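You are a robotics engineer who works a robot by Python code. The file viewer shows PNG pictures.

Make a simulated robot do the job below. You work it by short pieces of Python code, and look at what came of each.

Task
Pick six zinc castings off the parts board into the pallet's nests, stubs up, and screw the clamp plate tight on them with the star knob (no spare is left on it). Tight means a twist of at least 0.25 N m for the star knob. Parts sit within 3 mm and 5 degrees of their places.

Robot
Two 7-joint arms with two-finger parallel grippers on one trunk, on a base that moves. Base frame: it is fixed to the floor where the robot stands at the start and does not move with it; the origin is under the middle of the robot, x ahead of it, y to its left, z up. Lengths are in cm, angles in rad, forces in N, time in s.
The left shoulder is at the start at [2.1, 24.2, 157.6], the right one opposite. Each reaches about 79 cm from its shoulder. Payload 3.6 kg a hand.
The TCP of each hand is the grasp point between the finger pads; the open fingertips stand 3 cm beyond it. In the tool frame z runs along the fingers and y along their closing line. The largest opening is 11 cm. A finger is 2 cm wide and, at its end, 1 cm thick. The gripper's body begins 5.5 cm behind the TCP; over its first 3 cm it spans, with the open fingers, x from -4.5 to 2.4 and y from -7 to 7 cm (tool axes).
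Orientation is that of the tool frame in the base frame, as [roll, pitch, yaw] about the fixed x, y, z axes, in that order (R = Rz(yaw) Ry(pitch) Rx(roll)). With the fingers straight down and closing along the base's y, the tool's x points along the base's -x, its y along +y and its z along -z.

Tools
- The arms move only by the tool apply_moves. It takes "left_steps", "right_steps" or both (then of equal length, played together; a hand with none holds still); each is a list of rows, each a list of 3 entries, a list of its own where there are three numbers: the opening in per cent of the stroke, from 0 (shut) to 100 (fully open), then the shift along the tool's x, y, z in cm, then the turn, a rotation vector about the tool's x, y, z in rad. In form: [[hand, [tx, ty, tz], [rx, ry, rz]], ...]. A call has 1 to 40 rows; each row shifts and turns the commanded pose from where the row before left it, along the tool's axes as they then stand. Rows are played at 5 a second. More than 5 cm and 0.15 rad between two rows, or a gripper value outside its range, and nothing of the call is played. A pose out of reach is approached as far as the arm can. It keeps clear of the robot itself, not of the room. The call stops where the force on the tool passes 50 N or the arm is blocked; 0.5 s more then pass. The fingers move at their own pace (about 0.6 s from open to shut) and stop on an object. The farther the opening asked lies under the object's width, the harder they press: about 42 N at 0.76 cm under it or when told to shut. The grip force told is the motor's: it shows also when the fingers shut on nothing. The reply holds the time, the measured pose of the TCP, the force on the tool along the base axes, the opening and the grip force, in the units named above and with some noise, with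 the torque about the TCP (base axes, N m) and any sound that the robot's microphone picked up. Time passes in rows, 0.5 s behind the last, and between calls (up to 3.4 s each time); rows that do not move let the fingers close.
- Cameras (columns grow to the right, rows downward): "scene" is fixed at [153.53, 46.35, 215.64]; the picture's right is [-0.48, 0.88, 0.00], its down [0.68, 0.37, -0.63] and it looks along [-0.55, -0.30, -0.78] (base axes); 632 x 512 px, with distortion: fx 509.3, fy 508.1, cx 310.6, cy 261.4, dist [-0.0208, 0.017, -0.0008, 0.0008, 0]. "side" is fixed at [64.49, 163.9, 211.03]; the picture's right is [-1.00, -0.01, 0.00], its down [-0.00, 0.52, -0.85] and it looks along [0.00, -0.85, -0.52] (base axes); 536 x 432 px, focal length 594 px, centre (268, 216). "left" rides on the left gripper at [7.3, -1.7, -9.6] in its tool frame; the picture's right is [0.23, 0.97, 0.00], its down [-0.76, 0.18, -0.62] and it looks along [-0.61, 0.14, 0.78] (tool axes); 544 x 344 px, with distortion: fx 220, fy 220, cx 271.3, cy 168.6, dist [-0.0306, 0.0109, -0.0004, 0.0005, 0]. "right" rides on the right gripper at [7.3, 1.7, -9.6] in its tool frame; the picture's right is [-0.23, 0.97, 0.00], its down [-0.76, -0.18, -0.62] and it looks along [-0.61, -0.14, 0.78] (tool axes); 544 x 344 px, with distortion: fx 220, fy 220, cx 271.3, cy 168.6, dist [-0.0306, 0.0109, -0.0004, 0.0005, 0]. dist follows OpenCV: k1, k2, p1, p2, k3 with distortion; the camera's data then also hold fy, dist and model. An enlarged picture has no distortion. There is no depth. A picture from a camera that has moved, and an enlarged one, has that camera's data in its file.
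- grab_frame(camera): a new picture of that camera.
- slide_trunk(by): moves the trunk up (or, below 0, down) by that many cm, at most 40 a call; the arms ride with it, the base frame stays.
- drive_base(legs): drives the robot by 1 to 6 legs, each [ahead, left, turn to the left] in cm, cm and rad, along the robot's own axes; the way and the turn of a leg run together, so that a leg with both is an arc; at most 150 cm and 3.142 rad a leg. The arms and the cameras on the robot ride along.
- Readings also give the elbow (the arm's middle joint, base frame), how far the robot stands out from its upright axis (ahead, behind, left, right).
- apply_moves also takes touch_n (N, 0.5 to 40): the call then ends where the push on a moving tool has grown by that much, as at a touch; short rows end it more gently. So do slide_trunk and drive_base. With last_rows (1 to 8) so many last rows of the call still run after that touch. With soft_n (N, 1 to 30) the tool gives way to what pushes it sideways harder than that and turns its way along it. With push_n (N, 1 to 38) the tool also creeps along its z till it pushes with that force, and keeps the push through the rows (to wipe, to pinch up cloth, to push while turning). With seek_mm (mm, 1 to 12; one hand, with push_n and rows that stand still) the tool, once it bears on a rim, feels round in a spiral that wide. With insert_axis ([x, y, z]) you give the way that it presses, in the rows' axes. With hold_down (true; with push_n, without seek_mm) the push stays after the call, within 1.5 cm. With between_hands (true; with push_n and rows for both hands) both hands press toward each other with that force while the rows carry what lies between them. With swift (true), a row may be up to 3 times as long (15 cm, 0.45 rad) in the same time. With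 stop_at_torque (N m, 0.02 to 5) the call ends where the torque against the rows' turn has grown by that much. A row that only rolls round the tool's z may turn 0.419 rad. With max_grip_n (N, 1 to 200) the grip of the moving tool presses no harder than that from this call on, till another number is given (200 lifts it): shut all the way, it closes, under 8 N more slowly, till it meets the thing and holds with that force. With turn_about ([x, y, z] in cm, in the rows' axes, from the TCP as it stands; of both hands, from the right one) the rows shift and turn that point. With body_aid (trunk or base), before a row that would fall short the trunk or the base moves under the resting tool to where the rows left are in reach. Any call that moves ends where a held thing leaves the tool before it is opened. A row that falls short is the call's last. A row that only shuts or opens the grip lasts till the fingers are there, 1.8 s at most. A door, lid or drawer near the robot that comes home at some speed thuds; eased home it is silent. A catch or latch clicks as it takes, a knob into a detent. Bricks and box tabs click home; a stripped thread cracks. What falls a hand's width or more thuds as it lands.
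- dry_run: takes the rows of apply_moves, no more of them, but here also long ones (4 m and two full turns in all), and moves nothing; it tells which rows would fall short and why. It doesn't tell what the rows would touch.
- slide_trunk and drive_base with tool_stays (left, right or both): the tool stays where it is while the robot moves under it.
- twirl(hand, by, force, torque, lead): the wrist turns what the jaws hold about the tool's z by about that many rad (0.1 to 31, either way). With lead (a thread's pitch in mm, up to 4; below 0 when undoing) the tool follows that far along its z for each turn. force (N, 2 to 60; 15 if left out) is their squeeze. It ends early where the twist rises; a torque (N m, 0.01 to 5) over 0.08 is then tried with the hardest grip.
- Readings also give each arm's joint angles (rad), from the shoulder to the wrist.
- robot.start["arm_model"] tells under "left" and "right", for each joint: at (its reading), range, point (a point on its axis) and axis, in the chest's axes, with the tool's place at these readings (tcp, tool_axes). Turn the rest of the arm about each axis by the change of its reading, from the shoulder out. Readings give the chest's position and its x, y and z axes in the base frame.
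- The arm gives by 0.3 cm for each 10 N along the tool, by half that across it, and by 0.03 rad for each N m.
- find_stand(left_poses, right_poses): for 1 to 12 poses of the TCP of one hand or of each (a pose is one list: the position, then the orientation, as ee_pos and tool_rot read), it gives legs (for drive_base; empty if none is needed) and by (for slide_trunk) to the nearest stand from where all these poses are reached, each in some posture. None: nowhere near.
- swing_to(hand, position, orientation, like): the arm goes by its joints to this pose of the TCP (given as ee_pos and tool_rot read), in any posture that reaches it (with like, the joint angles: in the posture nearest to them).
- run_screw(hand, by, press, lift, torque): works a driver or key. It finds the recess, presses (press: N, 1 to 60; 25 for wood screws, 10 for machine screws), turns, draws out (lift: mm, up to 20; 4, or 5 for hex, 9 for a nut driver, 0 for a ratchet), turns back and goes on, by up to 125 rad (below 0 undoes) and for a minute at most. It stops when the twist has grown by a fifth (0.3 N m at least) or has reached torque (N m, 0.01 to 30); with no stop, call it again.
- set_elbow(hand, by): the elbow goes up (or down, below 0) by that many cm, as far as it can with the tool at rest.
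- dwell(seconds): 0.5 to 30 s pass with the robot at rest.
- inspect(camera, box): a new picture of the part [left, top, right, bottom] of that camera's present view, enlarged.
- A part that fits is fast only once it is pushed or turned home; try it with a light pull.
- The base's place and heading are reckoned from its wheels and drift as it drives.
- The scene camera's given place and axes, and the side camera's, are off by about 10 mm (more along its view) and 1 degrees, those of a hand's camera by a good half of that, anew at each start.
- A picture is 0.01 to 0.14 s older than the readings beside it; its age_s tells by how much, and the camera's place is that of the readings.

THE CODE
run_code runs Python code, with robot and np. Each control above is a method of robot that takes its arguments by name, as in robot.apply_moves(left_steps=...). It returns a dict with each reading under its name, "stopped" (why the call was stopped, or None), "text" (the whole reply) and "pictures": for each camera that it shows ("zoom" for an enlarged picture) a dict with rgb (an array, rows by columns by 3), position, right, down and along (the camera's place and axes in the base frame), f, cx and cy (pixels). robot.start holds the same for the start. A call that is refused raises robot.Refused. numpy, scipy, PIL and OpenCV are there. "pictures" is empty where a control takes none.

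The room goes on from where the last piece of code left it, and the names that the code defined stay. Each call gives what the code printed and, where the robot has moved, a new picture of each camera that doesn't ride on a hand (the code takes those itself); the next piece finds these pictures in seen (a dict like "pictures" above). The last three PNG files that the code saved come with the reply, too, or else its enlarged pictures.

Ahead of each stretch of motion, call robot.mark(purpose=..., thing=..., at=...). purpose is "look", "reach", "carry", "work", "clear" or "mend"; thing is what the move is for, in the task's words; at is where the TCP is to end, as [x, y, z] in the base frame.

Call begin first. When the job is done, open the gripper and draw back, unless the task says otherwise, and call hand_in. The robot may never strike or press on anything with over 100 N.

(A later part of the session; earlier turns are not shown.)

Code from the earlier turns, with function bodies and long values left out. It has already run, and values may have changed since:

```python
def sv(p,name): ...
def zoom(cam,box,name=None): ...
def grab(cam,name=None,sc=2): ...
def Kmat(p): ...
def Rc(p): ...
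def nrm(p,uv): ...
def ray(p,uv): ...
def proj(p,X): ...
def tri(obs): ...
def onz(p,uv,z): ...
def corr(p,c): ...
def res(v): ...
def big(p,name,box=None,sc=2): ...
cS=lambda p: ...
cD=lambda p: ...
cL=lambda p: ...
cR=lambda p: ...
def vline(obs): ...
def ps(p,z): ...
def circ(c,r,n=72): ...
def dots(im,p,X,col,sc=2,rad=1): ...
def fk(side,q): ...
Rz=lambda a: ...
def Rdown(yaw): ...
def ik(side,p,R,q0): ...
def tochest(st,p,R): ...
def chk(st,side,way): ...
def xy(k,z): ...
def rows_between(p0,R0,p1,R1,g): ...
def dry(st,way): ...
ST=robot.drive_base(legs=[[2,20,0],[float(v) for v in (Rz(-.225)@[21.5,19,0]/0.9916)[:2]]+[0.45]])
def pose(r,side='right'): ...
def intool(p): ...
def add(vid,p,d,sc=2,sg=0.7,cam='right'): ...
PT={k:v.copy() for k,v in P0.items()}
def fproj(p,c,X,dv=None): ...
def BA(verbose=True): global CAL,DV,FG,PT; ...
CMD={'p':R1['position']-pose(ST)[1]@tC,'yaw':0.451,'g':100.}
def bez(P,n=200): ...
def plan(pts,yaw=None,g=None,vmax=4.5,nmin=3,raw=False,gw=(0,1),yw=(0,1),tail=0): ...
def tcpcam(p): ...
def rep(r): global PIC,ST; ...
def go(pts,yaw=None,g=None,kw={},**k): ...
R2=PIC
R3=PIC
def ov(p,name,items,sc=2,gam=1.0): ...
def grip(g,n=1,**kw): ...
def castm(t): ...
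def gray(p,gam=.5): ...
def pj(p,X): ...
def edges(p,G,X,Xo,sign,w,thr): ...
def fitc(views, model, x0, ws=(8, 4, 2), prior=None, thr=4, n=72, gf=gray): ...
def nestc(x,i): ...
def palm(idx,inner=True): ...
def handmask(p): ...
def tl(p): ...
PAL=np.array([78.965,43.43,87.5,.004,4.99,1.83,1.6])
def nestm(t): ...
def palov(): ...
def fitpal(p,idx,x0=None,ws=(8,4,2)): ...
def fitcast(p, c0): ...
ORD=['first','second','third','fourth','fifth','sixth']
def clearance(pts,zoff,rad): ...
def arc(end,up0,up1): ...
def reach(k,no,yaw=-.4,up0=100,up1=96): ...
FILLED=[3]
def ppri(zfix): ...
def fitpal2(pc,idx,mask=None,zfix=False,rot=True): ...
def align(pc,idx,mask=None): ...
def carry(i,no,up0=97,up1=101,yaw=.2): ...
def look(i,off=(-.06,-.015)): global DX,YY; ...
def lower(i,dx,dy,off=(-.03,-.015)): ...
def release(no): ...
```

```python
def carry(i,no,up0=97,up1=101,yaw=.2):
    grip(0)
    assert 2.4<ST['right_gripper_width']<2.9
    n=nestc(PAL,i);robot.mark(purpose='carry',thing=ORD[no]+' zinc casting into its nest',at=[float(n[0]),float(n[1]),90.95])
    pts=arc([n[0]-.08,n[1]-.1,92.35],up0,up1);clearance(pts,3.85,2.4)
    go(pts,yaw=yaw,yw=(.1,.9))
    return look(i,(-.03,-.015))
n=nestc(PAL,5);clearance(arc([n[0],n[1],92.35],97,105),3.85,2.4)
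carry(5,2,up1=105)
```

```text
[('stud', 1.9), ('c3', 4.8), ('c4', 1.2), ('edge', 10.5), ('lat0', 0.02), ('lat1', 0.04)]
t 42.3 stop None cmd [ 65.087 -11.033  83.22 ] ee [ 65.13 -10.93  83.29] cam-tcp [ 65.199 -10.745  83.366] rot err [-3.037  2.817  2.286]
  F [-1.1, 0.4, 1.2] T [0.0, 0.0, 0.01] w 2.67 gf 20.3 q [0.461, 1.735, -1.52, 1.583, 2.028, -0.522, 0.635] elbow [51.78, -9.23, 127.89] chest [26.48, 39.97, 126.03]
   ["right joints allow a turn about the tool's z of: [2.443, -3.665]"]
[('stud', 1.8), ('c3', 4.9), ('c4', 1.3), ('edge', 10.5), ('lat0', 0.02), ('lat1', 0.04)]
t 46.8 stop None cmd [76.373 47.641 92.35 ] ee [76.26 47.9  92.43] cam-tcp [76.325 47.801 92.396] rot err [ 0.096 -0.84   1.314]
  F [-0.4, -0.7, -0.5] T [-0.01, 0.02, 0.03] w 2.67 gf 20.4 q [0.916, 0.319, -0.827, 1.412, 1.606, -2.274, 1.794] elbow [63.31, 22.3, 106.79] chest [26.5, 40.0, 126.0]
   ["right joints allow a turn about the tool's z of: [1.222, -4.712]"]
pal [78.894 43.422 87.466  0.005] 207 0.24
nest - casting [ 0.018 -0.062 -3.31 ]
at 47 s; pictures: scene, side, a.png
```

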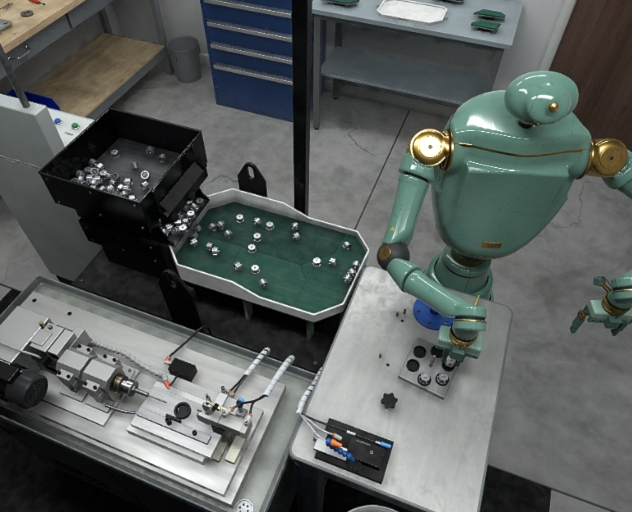

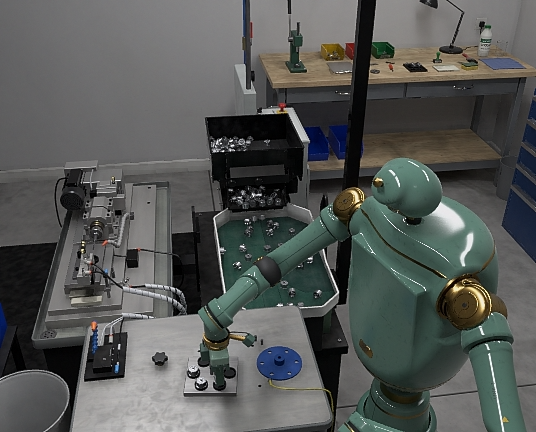

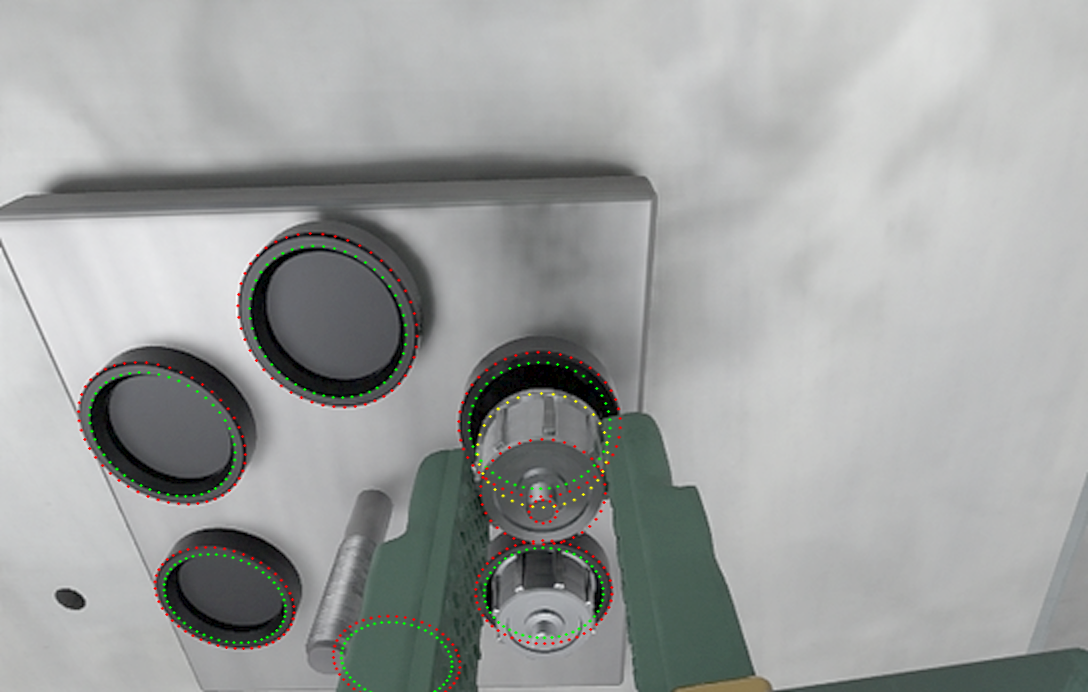

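```python
lower(5,.06,-.05,off=(.01,-.015))
```

```text
t 48.6 stop stopped in row 6 (right hand): the force on the tool changed by as much as was asked; the commanded pose now lies on the row's line, as far along as the tool got cmd [76.433 47.591 90.53 ] ee [76.49 47.87 90.85] cam-tcp [76.484 47.818 90.968] rot err [ 0.23   0.235 -0.655]
  F [-0.4, -2.3, 1.5] T [-0.06, 0.01, 0.03] w 2.67 gf 20.8 q [0.897, 0.309, -0.827, 1.379, 1.55, -2.222, 1.74] elbow [62.67, 22.61, 105.98] chest [26.47, 39.99, 126.0]
   ["right joints allow a turn about the tool's z of: [1.222, -4.712]", "stopped in row 6 (right hand): the force on the tool changed by as much as was asked; the commanded pose now lies on the row's line, as far along as the tool got"]
pal [78.981 43.454 87.527  0.004] 184 0.24
nest - casting [-0.007 -0.035 -1.822]
at 49 s; pictures: scene, side, a.png
```

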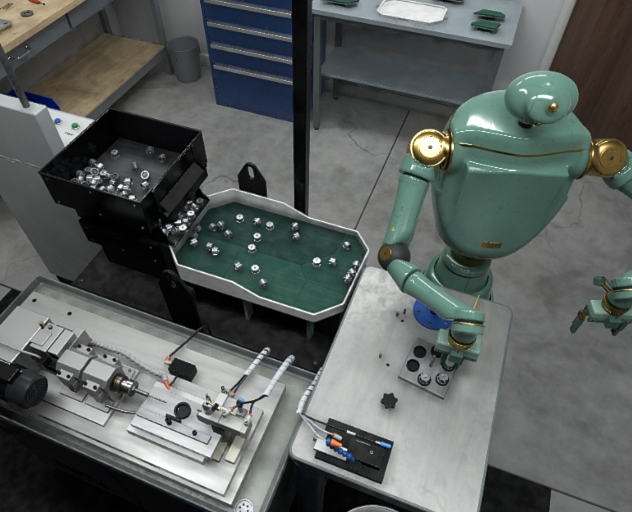

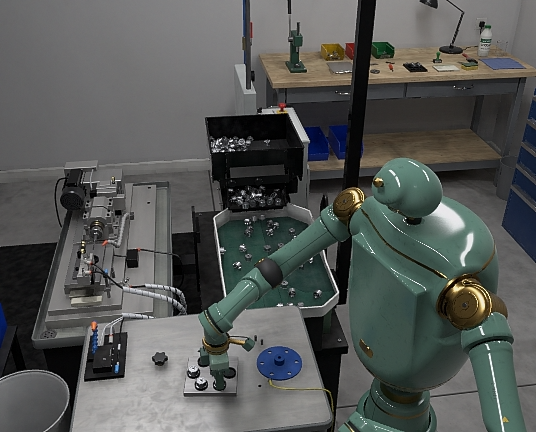

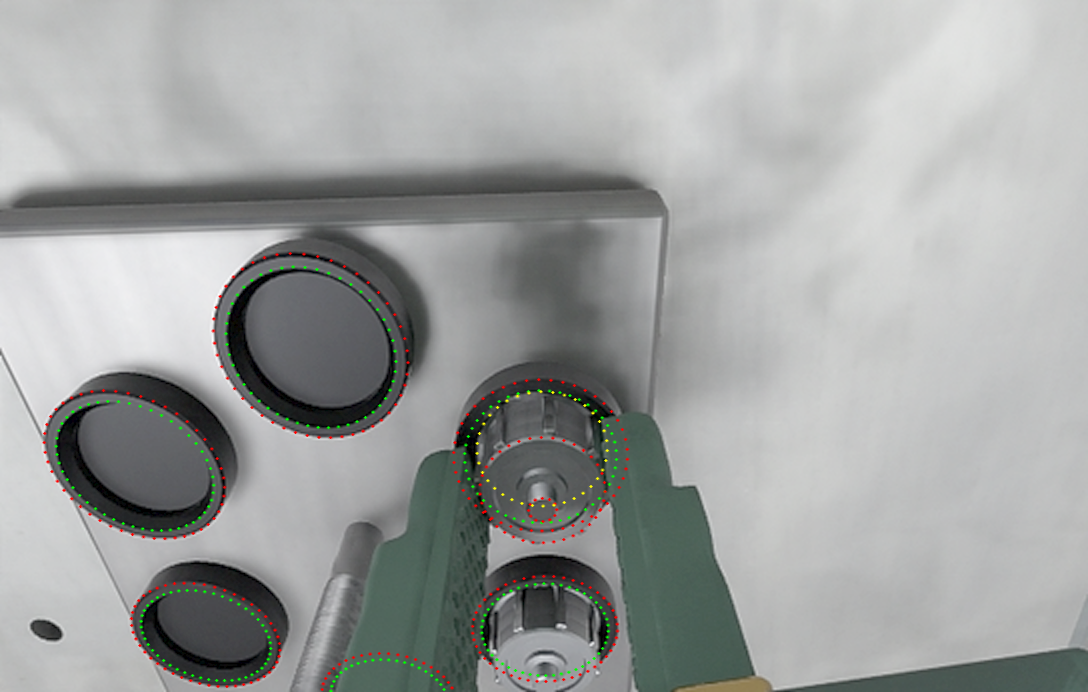

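```python
print('lying neighbour',onz(cR(R3),(385/2,85/2),80.9))
MID=[None]
def arc(end,up0,up1):
    a=CMD['p'];b=np.array(end,float)
    m=[] if MID[0] is None else [[MID[0][0],MID[0][1],(up0+up1)/2]]
    return [[a[0],a[1],up0-2],[a[0],a[1],up0+1]]+m+[[b[0],b[1],up1+1],[b[0],b[1],up1-2],b]
MID[0]=(80,14)
clearance(arc([57.2,-5.5,83.2],105,93),3,3)
release(2);FILLED.append(5)
yh=reach('B',3,up0=105,up1=93)
```

```text
lying neighbour [54.686 -0.462 80.9  ]
[('stud', 1.2), ('c3', 4.2), ('c4', 0.6), ('edge', 9.4), ('lat0', 0.02), ('lat1', 0.07)]
t 49.1 stop None cmd [76.433 47.591 90.909] ee [76.37 47.74 90.8 ] cam-tcp [76.306 47.804 90.937] rot err [-1.49   3.166 -0.25 ]
  F [-0.3, 0.2, -0.7] T [0.02, 0.01, 0.02] w 3.86 gf 0.1 q [0.895, 0.311, -0.827, 1.382, 1.55, -2.222, 1.744] elbow [62.67, 22.61, 105.98] chest [26.5, 40.0, 126.0]
   ["right joints allow a turn about the tool's z of: [1.222, -4.712]"]
[('stud', 1.2), ('c3', 4.2), ('c4', 0.6), ('c5', 0.0), ('edge', 9.4), ('lat0', 0.02), ('lat1', 0.07)]
t 53.5 stop None cmd [57.199 -5.513 83.22 ] ee [57.19 -5.46 83.14] cam-tcp [57.268 -5.455 83.221] rot err [ 0.332 -2.118  5.097]
  F [-0.1, -0.6, -0.4] T [0.01, 0.01, 0.0] w 4.57 gf 0.1 q [0.264, 1.813, -1.513, 1.944, 1.143, -0.304, 1.456] elbow [51.77, -8.83, 130.41] chest [26.48, 39.98, 126.01]
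   ["right joints allow a turn about the tool's z of: [1.571, -6.283]"]
at 54 s; pictures: scene, side, a.png
```

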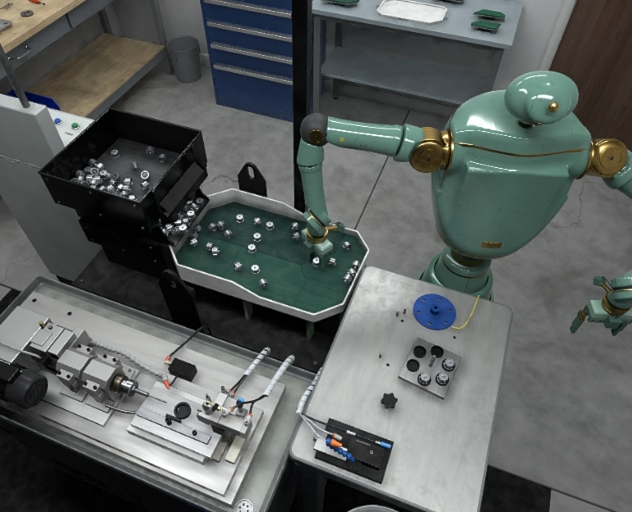

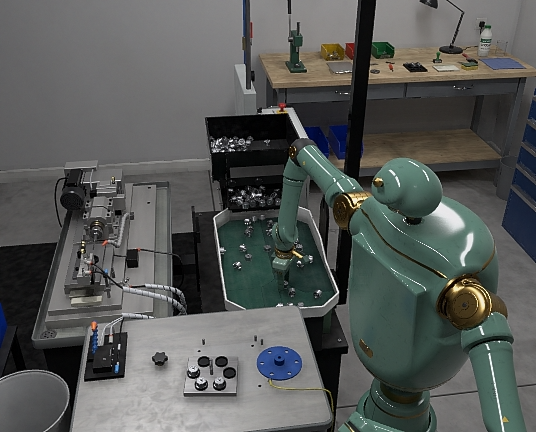

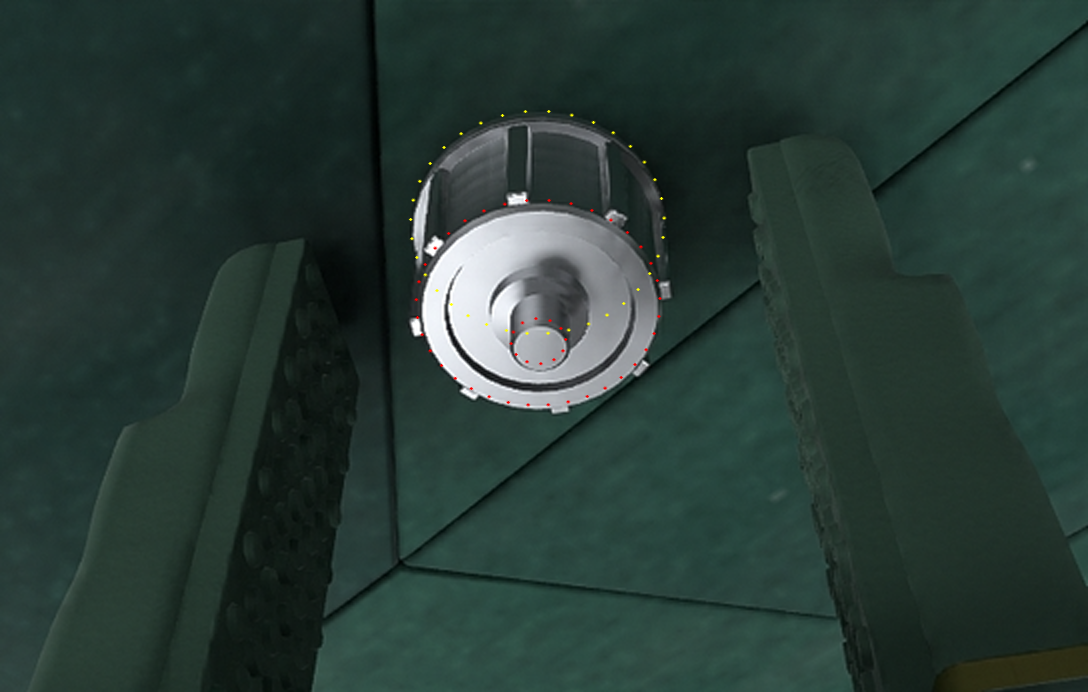

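```python
MID[0]=(77,14)
n=nestc(PAL,0);clearance(arc([n[0],n[1],92.35],95,100),3.85,2.4)
carry(0,3,up0=95,up1=100)
```

```text
[('stud', 2.1), ('c3', 6.2), ('c4', 4.8), ('c5', 1.2), ('edge', 7.9), ('lat0', 0.02), ('lat1', 0.18)]
t 55.1 stop None cmd [57.199 -5.513 83.22 ] ee [57.12 -5.32 83.21] cam-tcp [57.229 -5.46  83.319] rot err [-0.942 -2.379  4.736]
  F [-0.1, 0.0, 0.6] T [0.02, -0.03, 0.01] w 2.65 gf 20.6 q [0.262, 1.813, -1.51, 1.946, 1.148, -0.307, 1.456] elbow [51.77, -8.83, 130.41] chest [26.48, 39.98, 126.01]
   ["right joints allow a turn about the tool's z of: [1.571, -6.283]"]
[('stud', 2.2), ('c3', 6.3), ('c4', 5.0), ('c5', 1.3), ('edge', 7.9), ('lat0', 0.02), ('lat1', 0.18)]
t 59.9 stop None cmd [73.895 43.31  92.35 ] ee [73.83 43.52 92.46] cam-tcp [73.85  43.482 92.381] rot err [-3.433 -1.355  3.285]
  F [-0.1, 0.1, 0.5] T [0.01, -0.01, 0.01] w 2.63 gf 20.6 q [0.831, 0.466, -0.833, 1.646, 1.696, -2.321, 1.904] elbow [62.99, 17.46, 105.58] chest [26.5, 39.99, 126.04]
   ["right joints allow a turn about the tool's z of: [1.047, -4.887]"]
pal [78.965 43.43  87.5    0.004] 2 0.0
nest - casting [ 0.09  -0.058 -3.261]
at 60 s; pictures: scene, side, a.png
```

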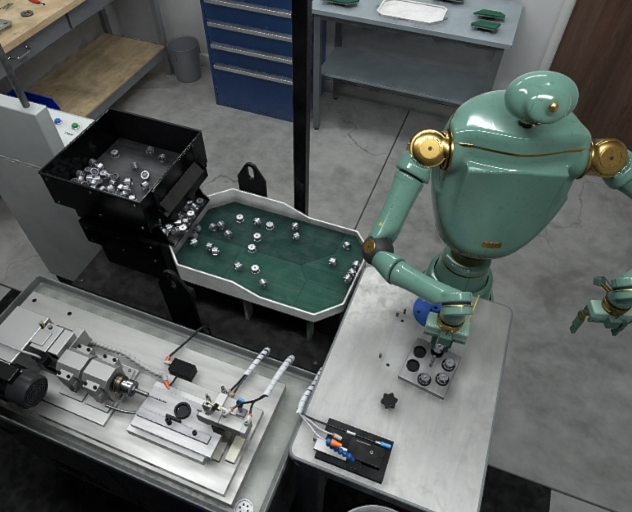

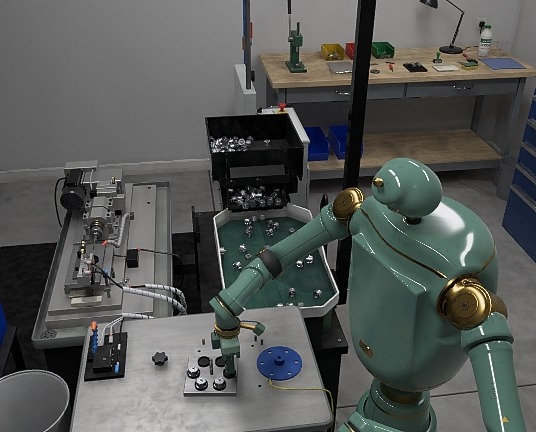

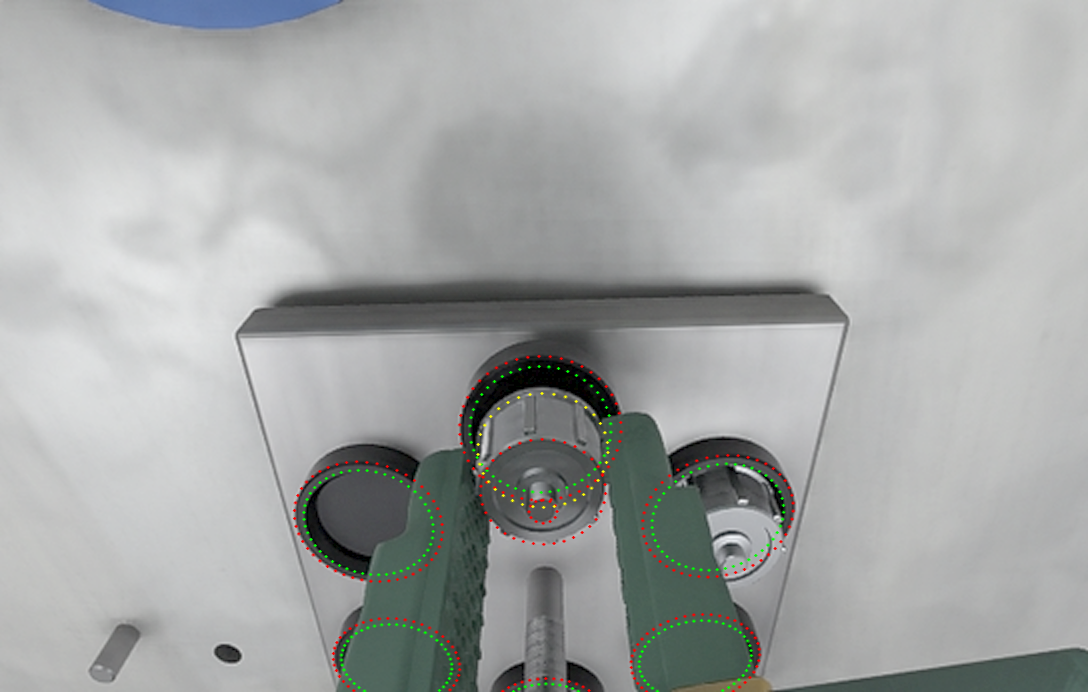

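```python
yy=zoom('right',[205,85,345,190]);t,R=tcpcam(yy)
ov(cR(yy),'a.png',palov()+castm(t+R@[.04,-.015,1.57]),gam=.55)
```

```text
at 60 s; pictures: a.png
```

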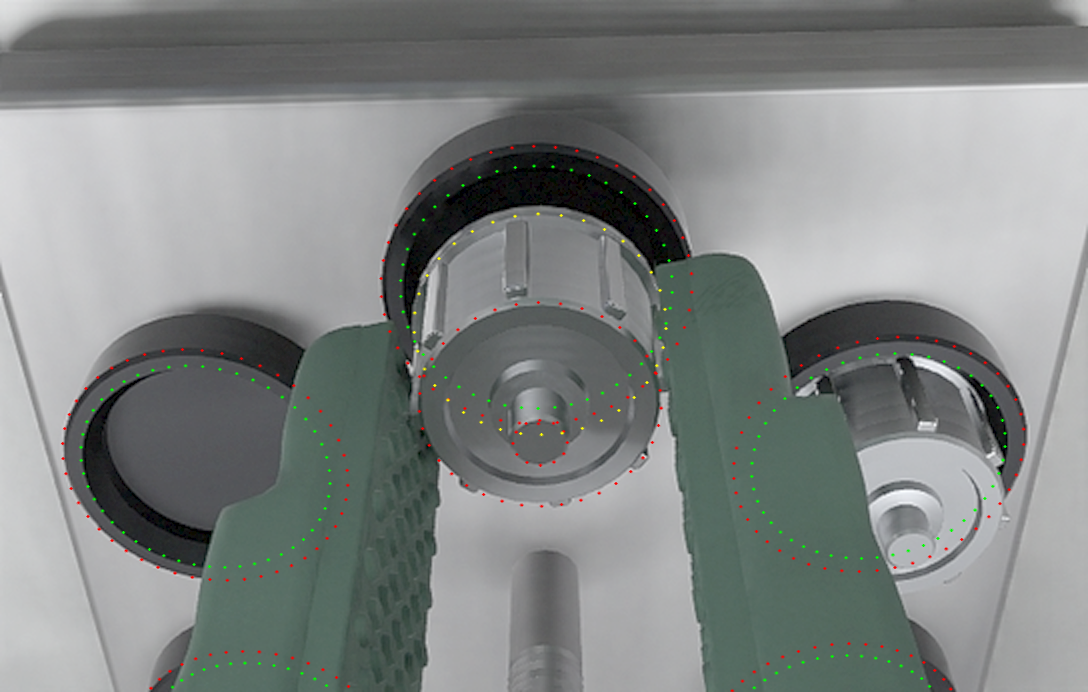

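```python
def look(i,off=(-.03,-.015)):
    global YY,DX
    YY=zoom('right',[150,5,400,205]);x=fitpal2(cR(YY),[k for k in range(6) if k not in FILLED and k!=i] or [i],handmask(YY))
    t,R=tcpcam(YY);cc=t+R@[off[0],off[1],1.62];DX=nestc(x,i)-cc;print('nest - casting',DX)
    yy=zoom('right',[205,85,345,190])
    ov(cR(yy),'a.png',sum([nestm(nestc(x,k)) for k in range(6)],[])+castm(cc),gam=.55)
DX[2]-=.05
lower(0,.18,-.045,off=(.01,-.015))
```

```text
t 61.7 stop stopped in row 6 (right hand): the force on the tool changed by as much as was asked; the commanded pose now lies on the row's line, as far along as the tool got cmd [74.075 43.265 90.529] ee [74.03 43.37 90.79] cam-tcp [74.062 43.431 90.745] rot err [-3.95  -0.527  1.108]
  F [-0.5, -0.1, 1.5] T [0.02, 0.0, -0.01] w 2.63 gf 20.2 q [0.792, 0.442, -0.801, 1.613, 1.628, -2.293, 1.845] elbow [61.79, 17.58, 105.12] chest [26.47, 40.0, 125.99]
   ["right joints allow a turn about the tool's z of: [1.047, -4.712]", "stopped in row 6 (right hand): the force on the tool changed by as much as was asked; the commanded pose now lies on the row's line, as far along as the tool got"]
pal [78.862 43.453 87.479  0.004] 20 0.08
nest - casting [-0.184  0.025 -1.646]
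at 62 s; pictures: scene, side, a.png
```

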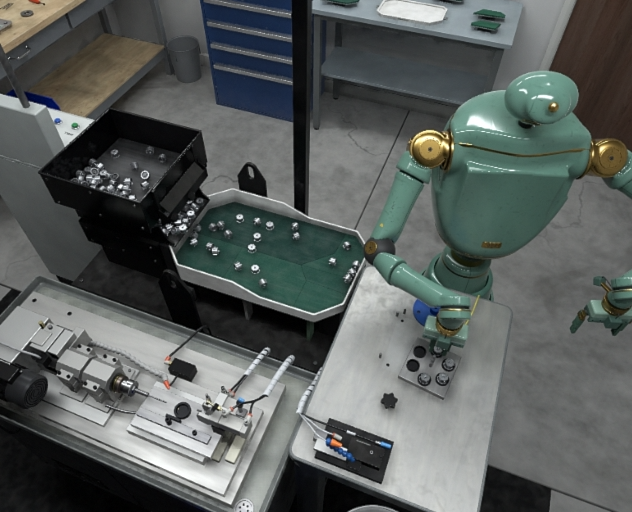

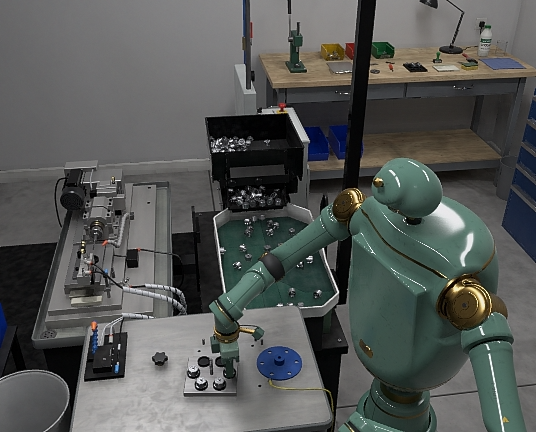

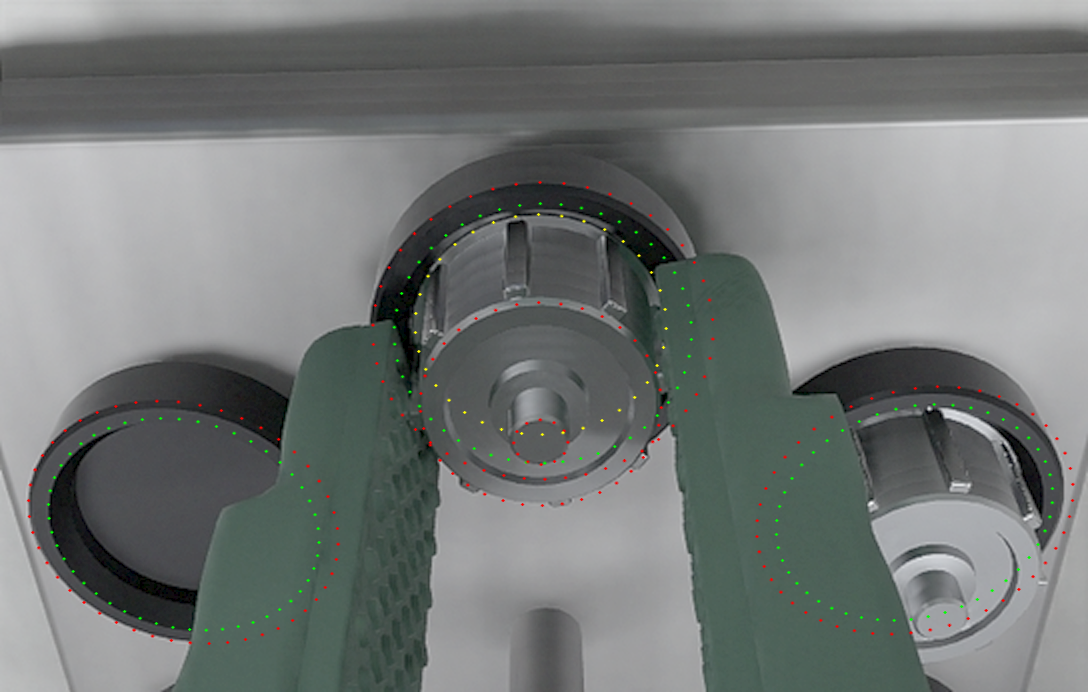

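```python
nb=[onz(cR(R2),np.array(uv)/2,80.9) for uv in [(485,258),(415,292),(256,199),(333,106),(286,90),(300,279)]];print(nb,[round(float(np.linalg.norm((x-PT['E'])[:2])),1) for x in nb])
assert min(np.linalg.norm((x-PT['E'])[:2]) for x in nb)>5.6
MID[0]=None
clearance(arc([70.3,-22,83.2],100,95),3,3)
release(3);FILLED.append(0)
PT['E']=PT['E']+[.05,0,0]
yh=reach('E',4,up0=100,up1=95)
zs=zoom('scene',[400,340,460,400]);ov(zs,'b.png',[],gam=.7)
```

```text
[array([ 74.355, -16.26 ,  80.9  ]), array([ 72.759, -27.709,  80.9  ]), array([ 51.856, -33.808,  80.9  ]), array([ 50.844, -17.687,  80.9  ]), array([ 46.934, -20.467,  80.9  ]), array([ 61.982, -39.172,  80.9  ])] [7.0, 6.3, 21.9, 19.9, 23.4, 19.1]
[('stud', 1.4), ('c3', 5.5), ('c4', 4.2), ('c5', 0.7), ('edge', 9.0), ('lat0', 0.16), ('lat1', 0.06)]
t 62.9 stop None cmd [74.075 43.265 90.767] ee [74.   43.35 90.8 ] cam-tcp [74.035 43.413 90.757] rot err [-4.64  -0.836  0.869]
  F [-0.3, -0.6, -0.3] T [-0.02, 0.03, 0.0] w 3.83 gf 0.0 q [0.792, 0.443, -0.803, 1.616, 1.63, -2.295, 1.848] elbow [62.17, 17.36, 105.03] chest [26.5, 40.0, 125.99]
   ["right joints allow a turn about the tool's z of: [1.047, -4.712]"]
[('stud', 1.4), ('c3', 5.5), ('c4', 4.2), ('c5', 0.7), ('c0', 0.0), ('edge', 9.0), ('lat0', 0.16), ('lat1', 0.06)]
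t 67.6 stop None cmd [ 70.349 -22.03   83.22 ] ee [ 70.29 -21.88  83.35] cam-tcp [ 70.355 -21.921  83.48 ] rot err [6.698 0.069 2.221]
  F [0.0, -0.3, -0.7] T [0.02, -0.01, 0.0] w 4.47 gf 0.0 q [0.401, 1.522, -1.447, 0.873, 2.726, -0.892, 0.014] elbow [53.57, -8.1, 121.67] chest [26.41, 39.95, 125.89]
   ["right joints allow a turn about the tool's z of: [2.967, -2.967]"]
at 68 s; pictures: scene, side, a.png, b.png
```

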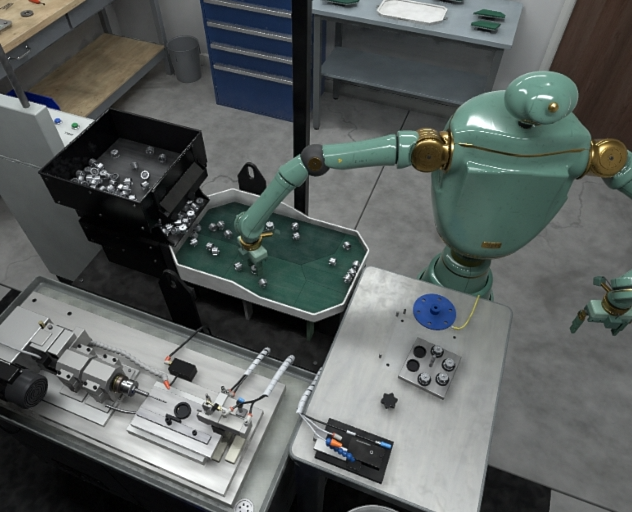

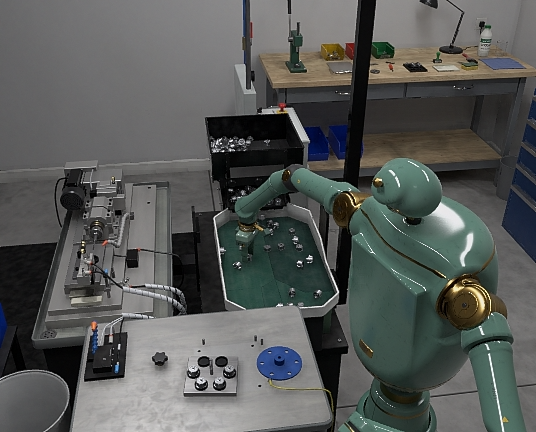

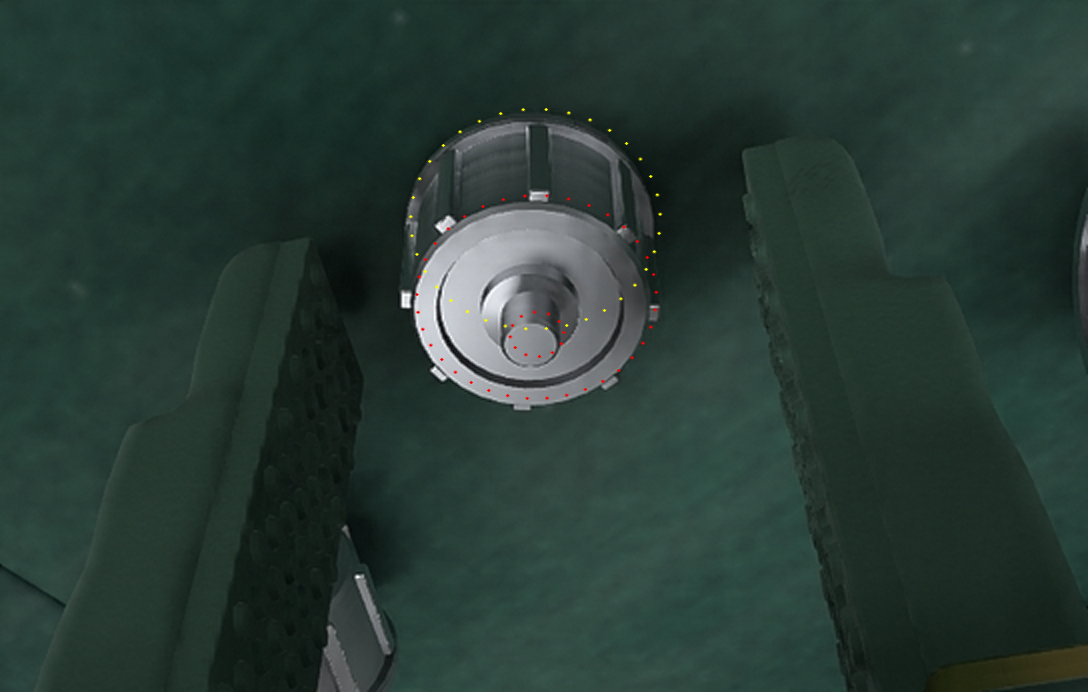

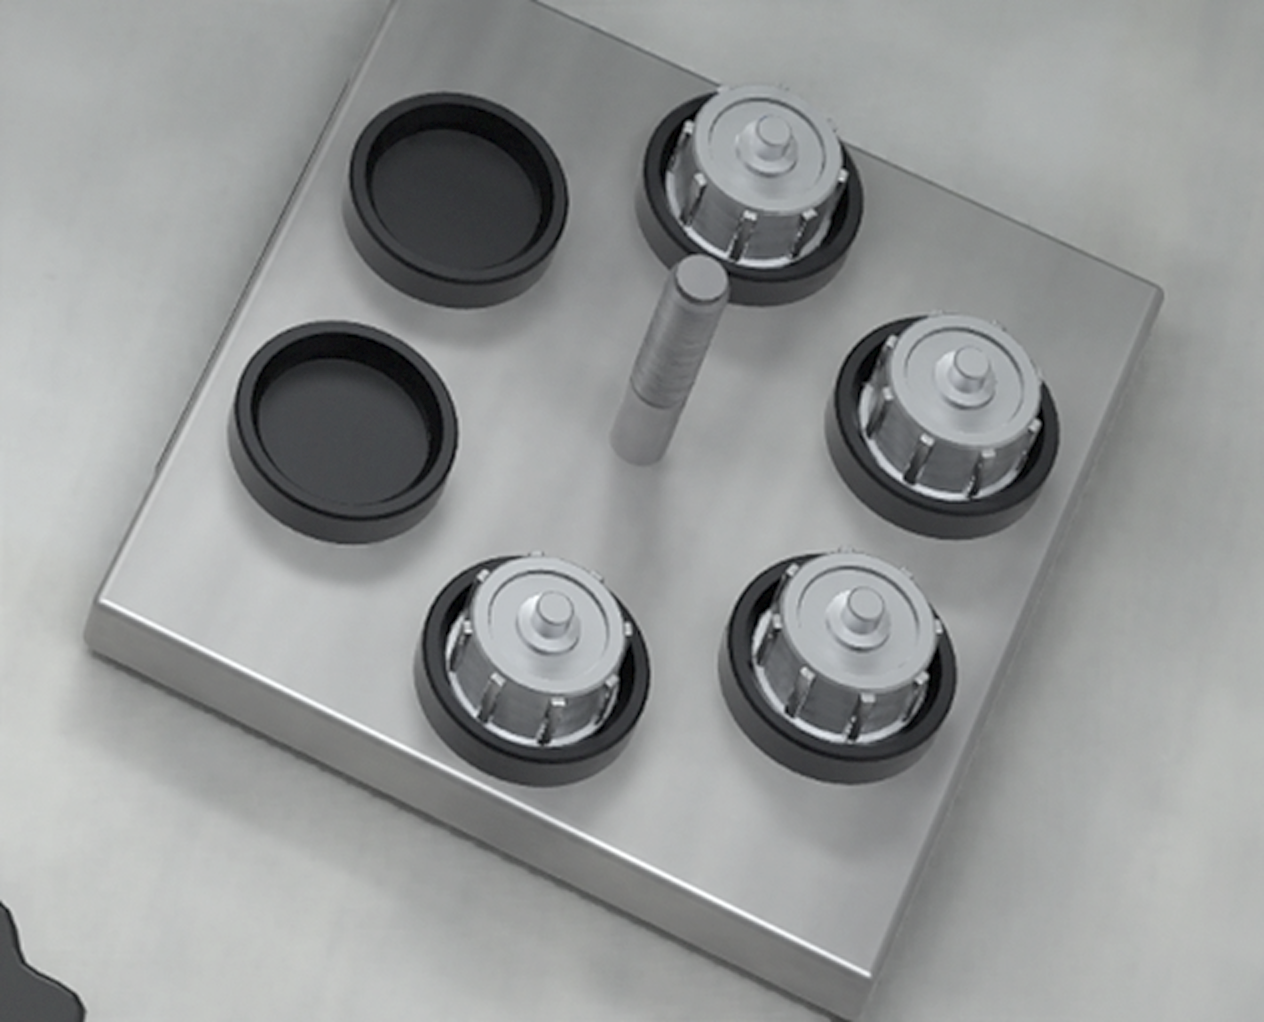

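```python
yk=zoom('right',[20,60,200,200]);ov(cR(yk),'b.png',sum([castm(PT[k]) for k in 'FGH'],[]))
n=nestc(PAL,2);clearance(arc([n[0],n[1],92.35],95,100),3.85,2.4)
carry(2,4,up0=95,up1=100)
```

```text
[('stud', 2.1), ('c3', 1.2), ('c4', 4.8), ('c5', 6.2), ('c0', 4.8), ('edge', 8.4), ('lat0', 0.05), ('lat1', 0.34)]
t 69.2 stop None cmd [ 70.349 -22.03   83.22 ] ee [ 70.29 -21.86  83.39] cam-tcp [ 70.369 -21.977  83.366] rot err [-1.749  0.284  1.481]
  F [-0.5, -0.9, 1.3] T [0.0, 0.0, 0.02] w 2.64 gf 21.0 q [0.401, 1.525, -1.445, 0.881, 2.712, -0.885, 0.023] elbow [53.73, -8.28, 121.75] chest [26.39, 39.96, 125.89]
   ["right joints allow a turn about the tool's z of: [2.967, -2.967]"]
[('stud', 2.2), ('c3', 1.3), ('c4', 4.9), ('c5', 6.2), ('c0', 4.8), ('edge', 8.4), ('lat0', 0.05), ('lat1', 0.34)]
t 73.7 stop None cmd [81.397 39.019 92.35 ] ee [81.24 39.2  92.42] cam-tcp [81.347 39.161 92.418] rot err [ 2.704 -1.092  0.553]
  F [-0.4, 0.1, -1.2] T [0.03, 0.01, 0.0] w 2.64 gf 21.2 q [0.906, 0.536, -0.792, 1.429, 1.649, -2.175, 1.587] elbow [64.01, 15.81, 108.17] chest [26.38, 39.98, 125.99]
   ["right joints allow a turn about the tool's z of: [1.396, -4.538]"]
pal [78.97  43.447 87.422  0.004] 92 0.22
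nest - casting [ 0.101 -0.021 -3.375]
at 74 s; pictures: scene, side, b.png, a.png
```

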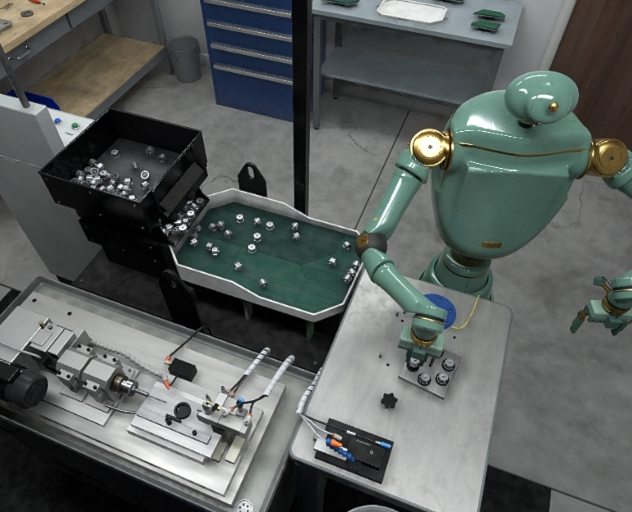

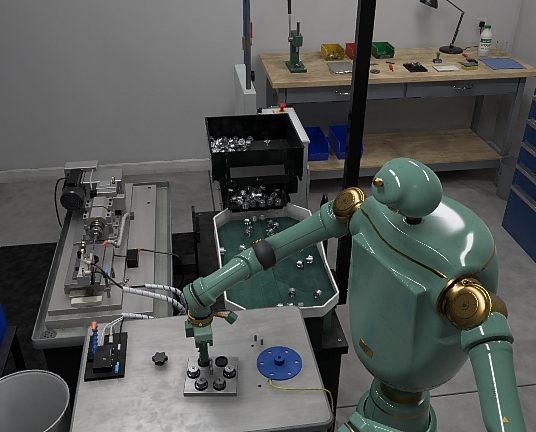

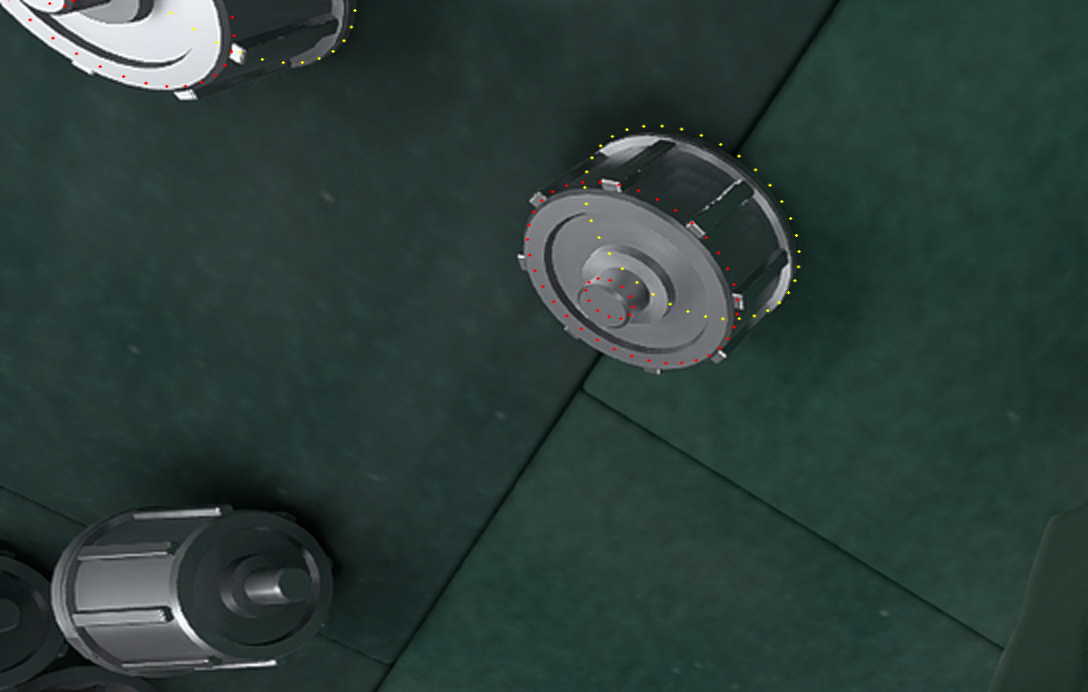

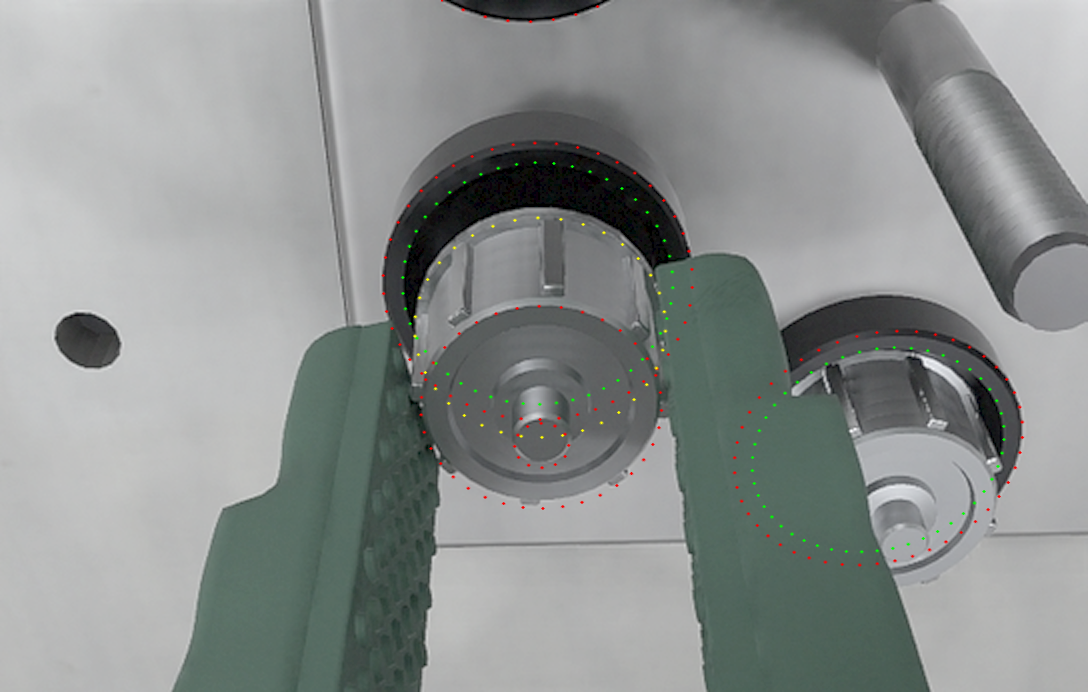

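```python
DX[2]+=.08
lower(2,.11,-.03,off=(-.03,-.015))
```

```text
t 75.4 stop stopped in row 6 (right hand): the force on the tool changed by as much as was asked; the commanded pose now lies on the row's line, as far along as the tool got cmd [81.507 38.989 90.545] ee [81.51 39.15 91.03] cam-tcp [81.505 39.216 91.016] rot err [ 0.047 -0.839  1.936]
  F [-0.9, -1.1, 0.1] T [-0.06, 0.02, 0.01] w 2.64 gf 20.8 q [0.888, 0.522, -0.789, 1.395, 1.6, -2.129, 1.538] elbow [64.08, 15.96, 107.59] chest [26.36, 39.97, 125.98]
   ["right joints allow a turn about the tool's z of: [1.396, -4.538]", "stopped in row 6 (right hand): the force on the tool changed by as much as was asked; the commanded pose now lies on the row's line, as far along as the tool got"]
pal [78.987 43.486 87.452  0.004] 85 0.24
nest - casting [-0.04  -0.032 -1.944]
at 75 s; pictures: scene, side, a.png
```

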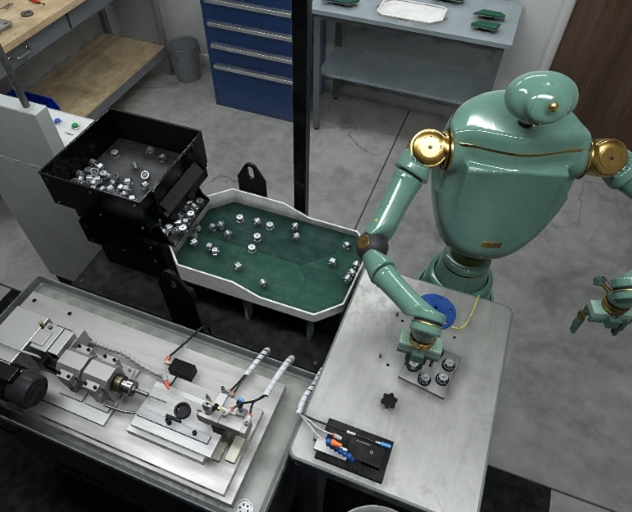

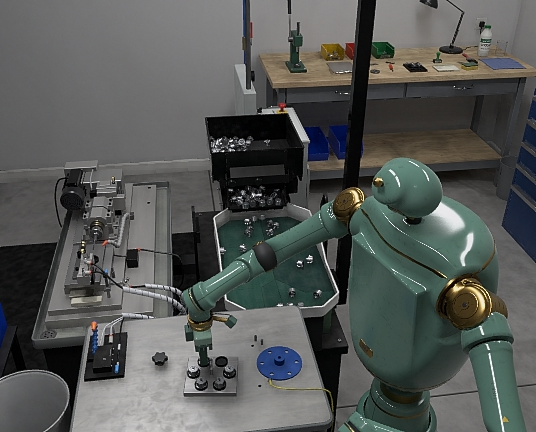

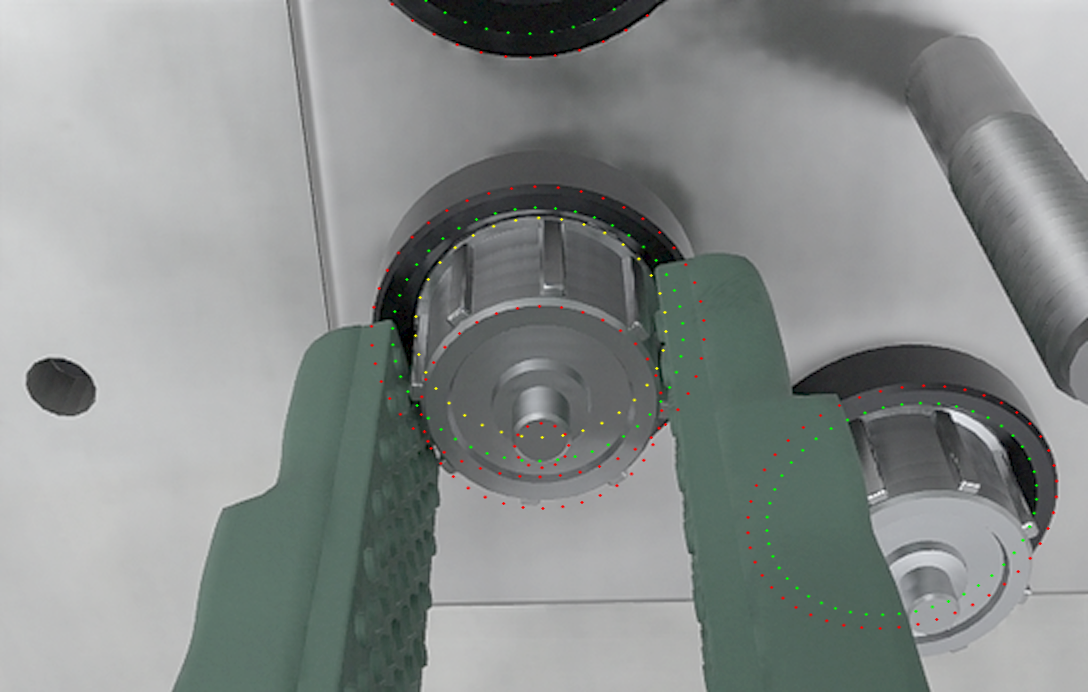

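```python
release(4);FILLED.append(2)
PT['F']=PT['F']+[.02,-.08,0];CMD['p'][2]+=.08
yh=reach('F',5,up0=100,up1=95)
```

```text
t 75.9 stop None cmd [81.507 38.989 91.023] ee [81.52 39.02 91.11] cam-tcp [81.378 39.071 90.941] rot err [ 0.64  -0.098  1.852]
  F [0.5, -0.3, 0.0] T [-0.02, 0.0, 0.0] w 3.85 gf 0.0 q [0.887, 0.525, -0.789, 1.396, 1.602, -2.129, 1.536] elbow [64.0, 16.16, 107.84] chest [26.39, 39.98, 125.99]
   ["right joints allow a turn about the tool's z of: [1.396, -4.538]"]
[('stud', 1.7), ('c3', 0.7), ('c4', 4.4), ('c5', 5.7), ('c0', 4.3), ('c2', 0.0), ('edge', 9.4), ('lat0', 0.18), ('lat1', 0.06)]
t 83.0 stop None cmd [ 63.212 -28.269  83.22 ] ee [ 63.22 -28.21  83.22] cam-tcp [ 63.221 -28.176  83.295] rot err [-0.27  -2.238  0.965]
  F [-0.1, 0.5, -0.4] T [-0.01, 0.02, 0.0] w 4.55 gf 0.0 q [2.639, 2.15, -2.389, 0.719, 1.634, -1.504, 0.127] elbow [44.44, -8.51, 111.81] chest [26.37, 39.95, 125.99]
   ["right joints allow a turn about the tool's z of: [2.793, -3.142]"]
at 83 s; pictures: scene, side, a.png
```

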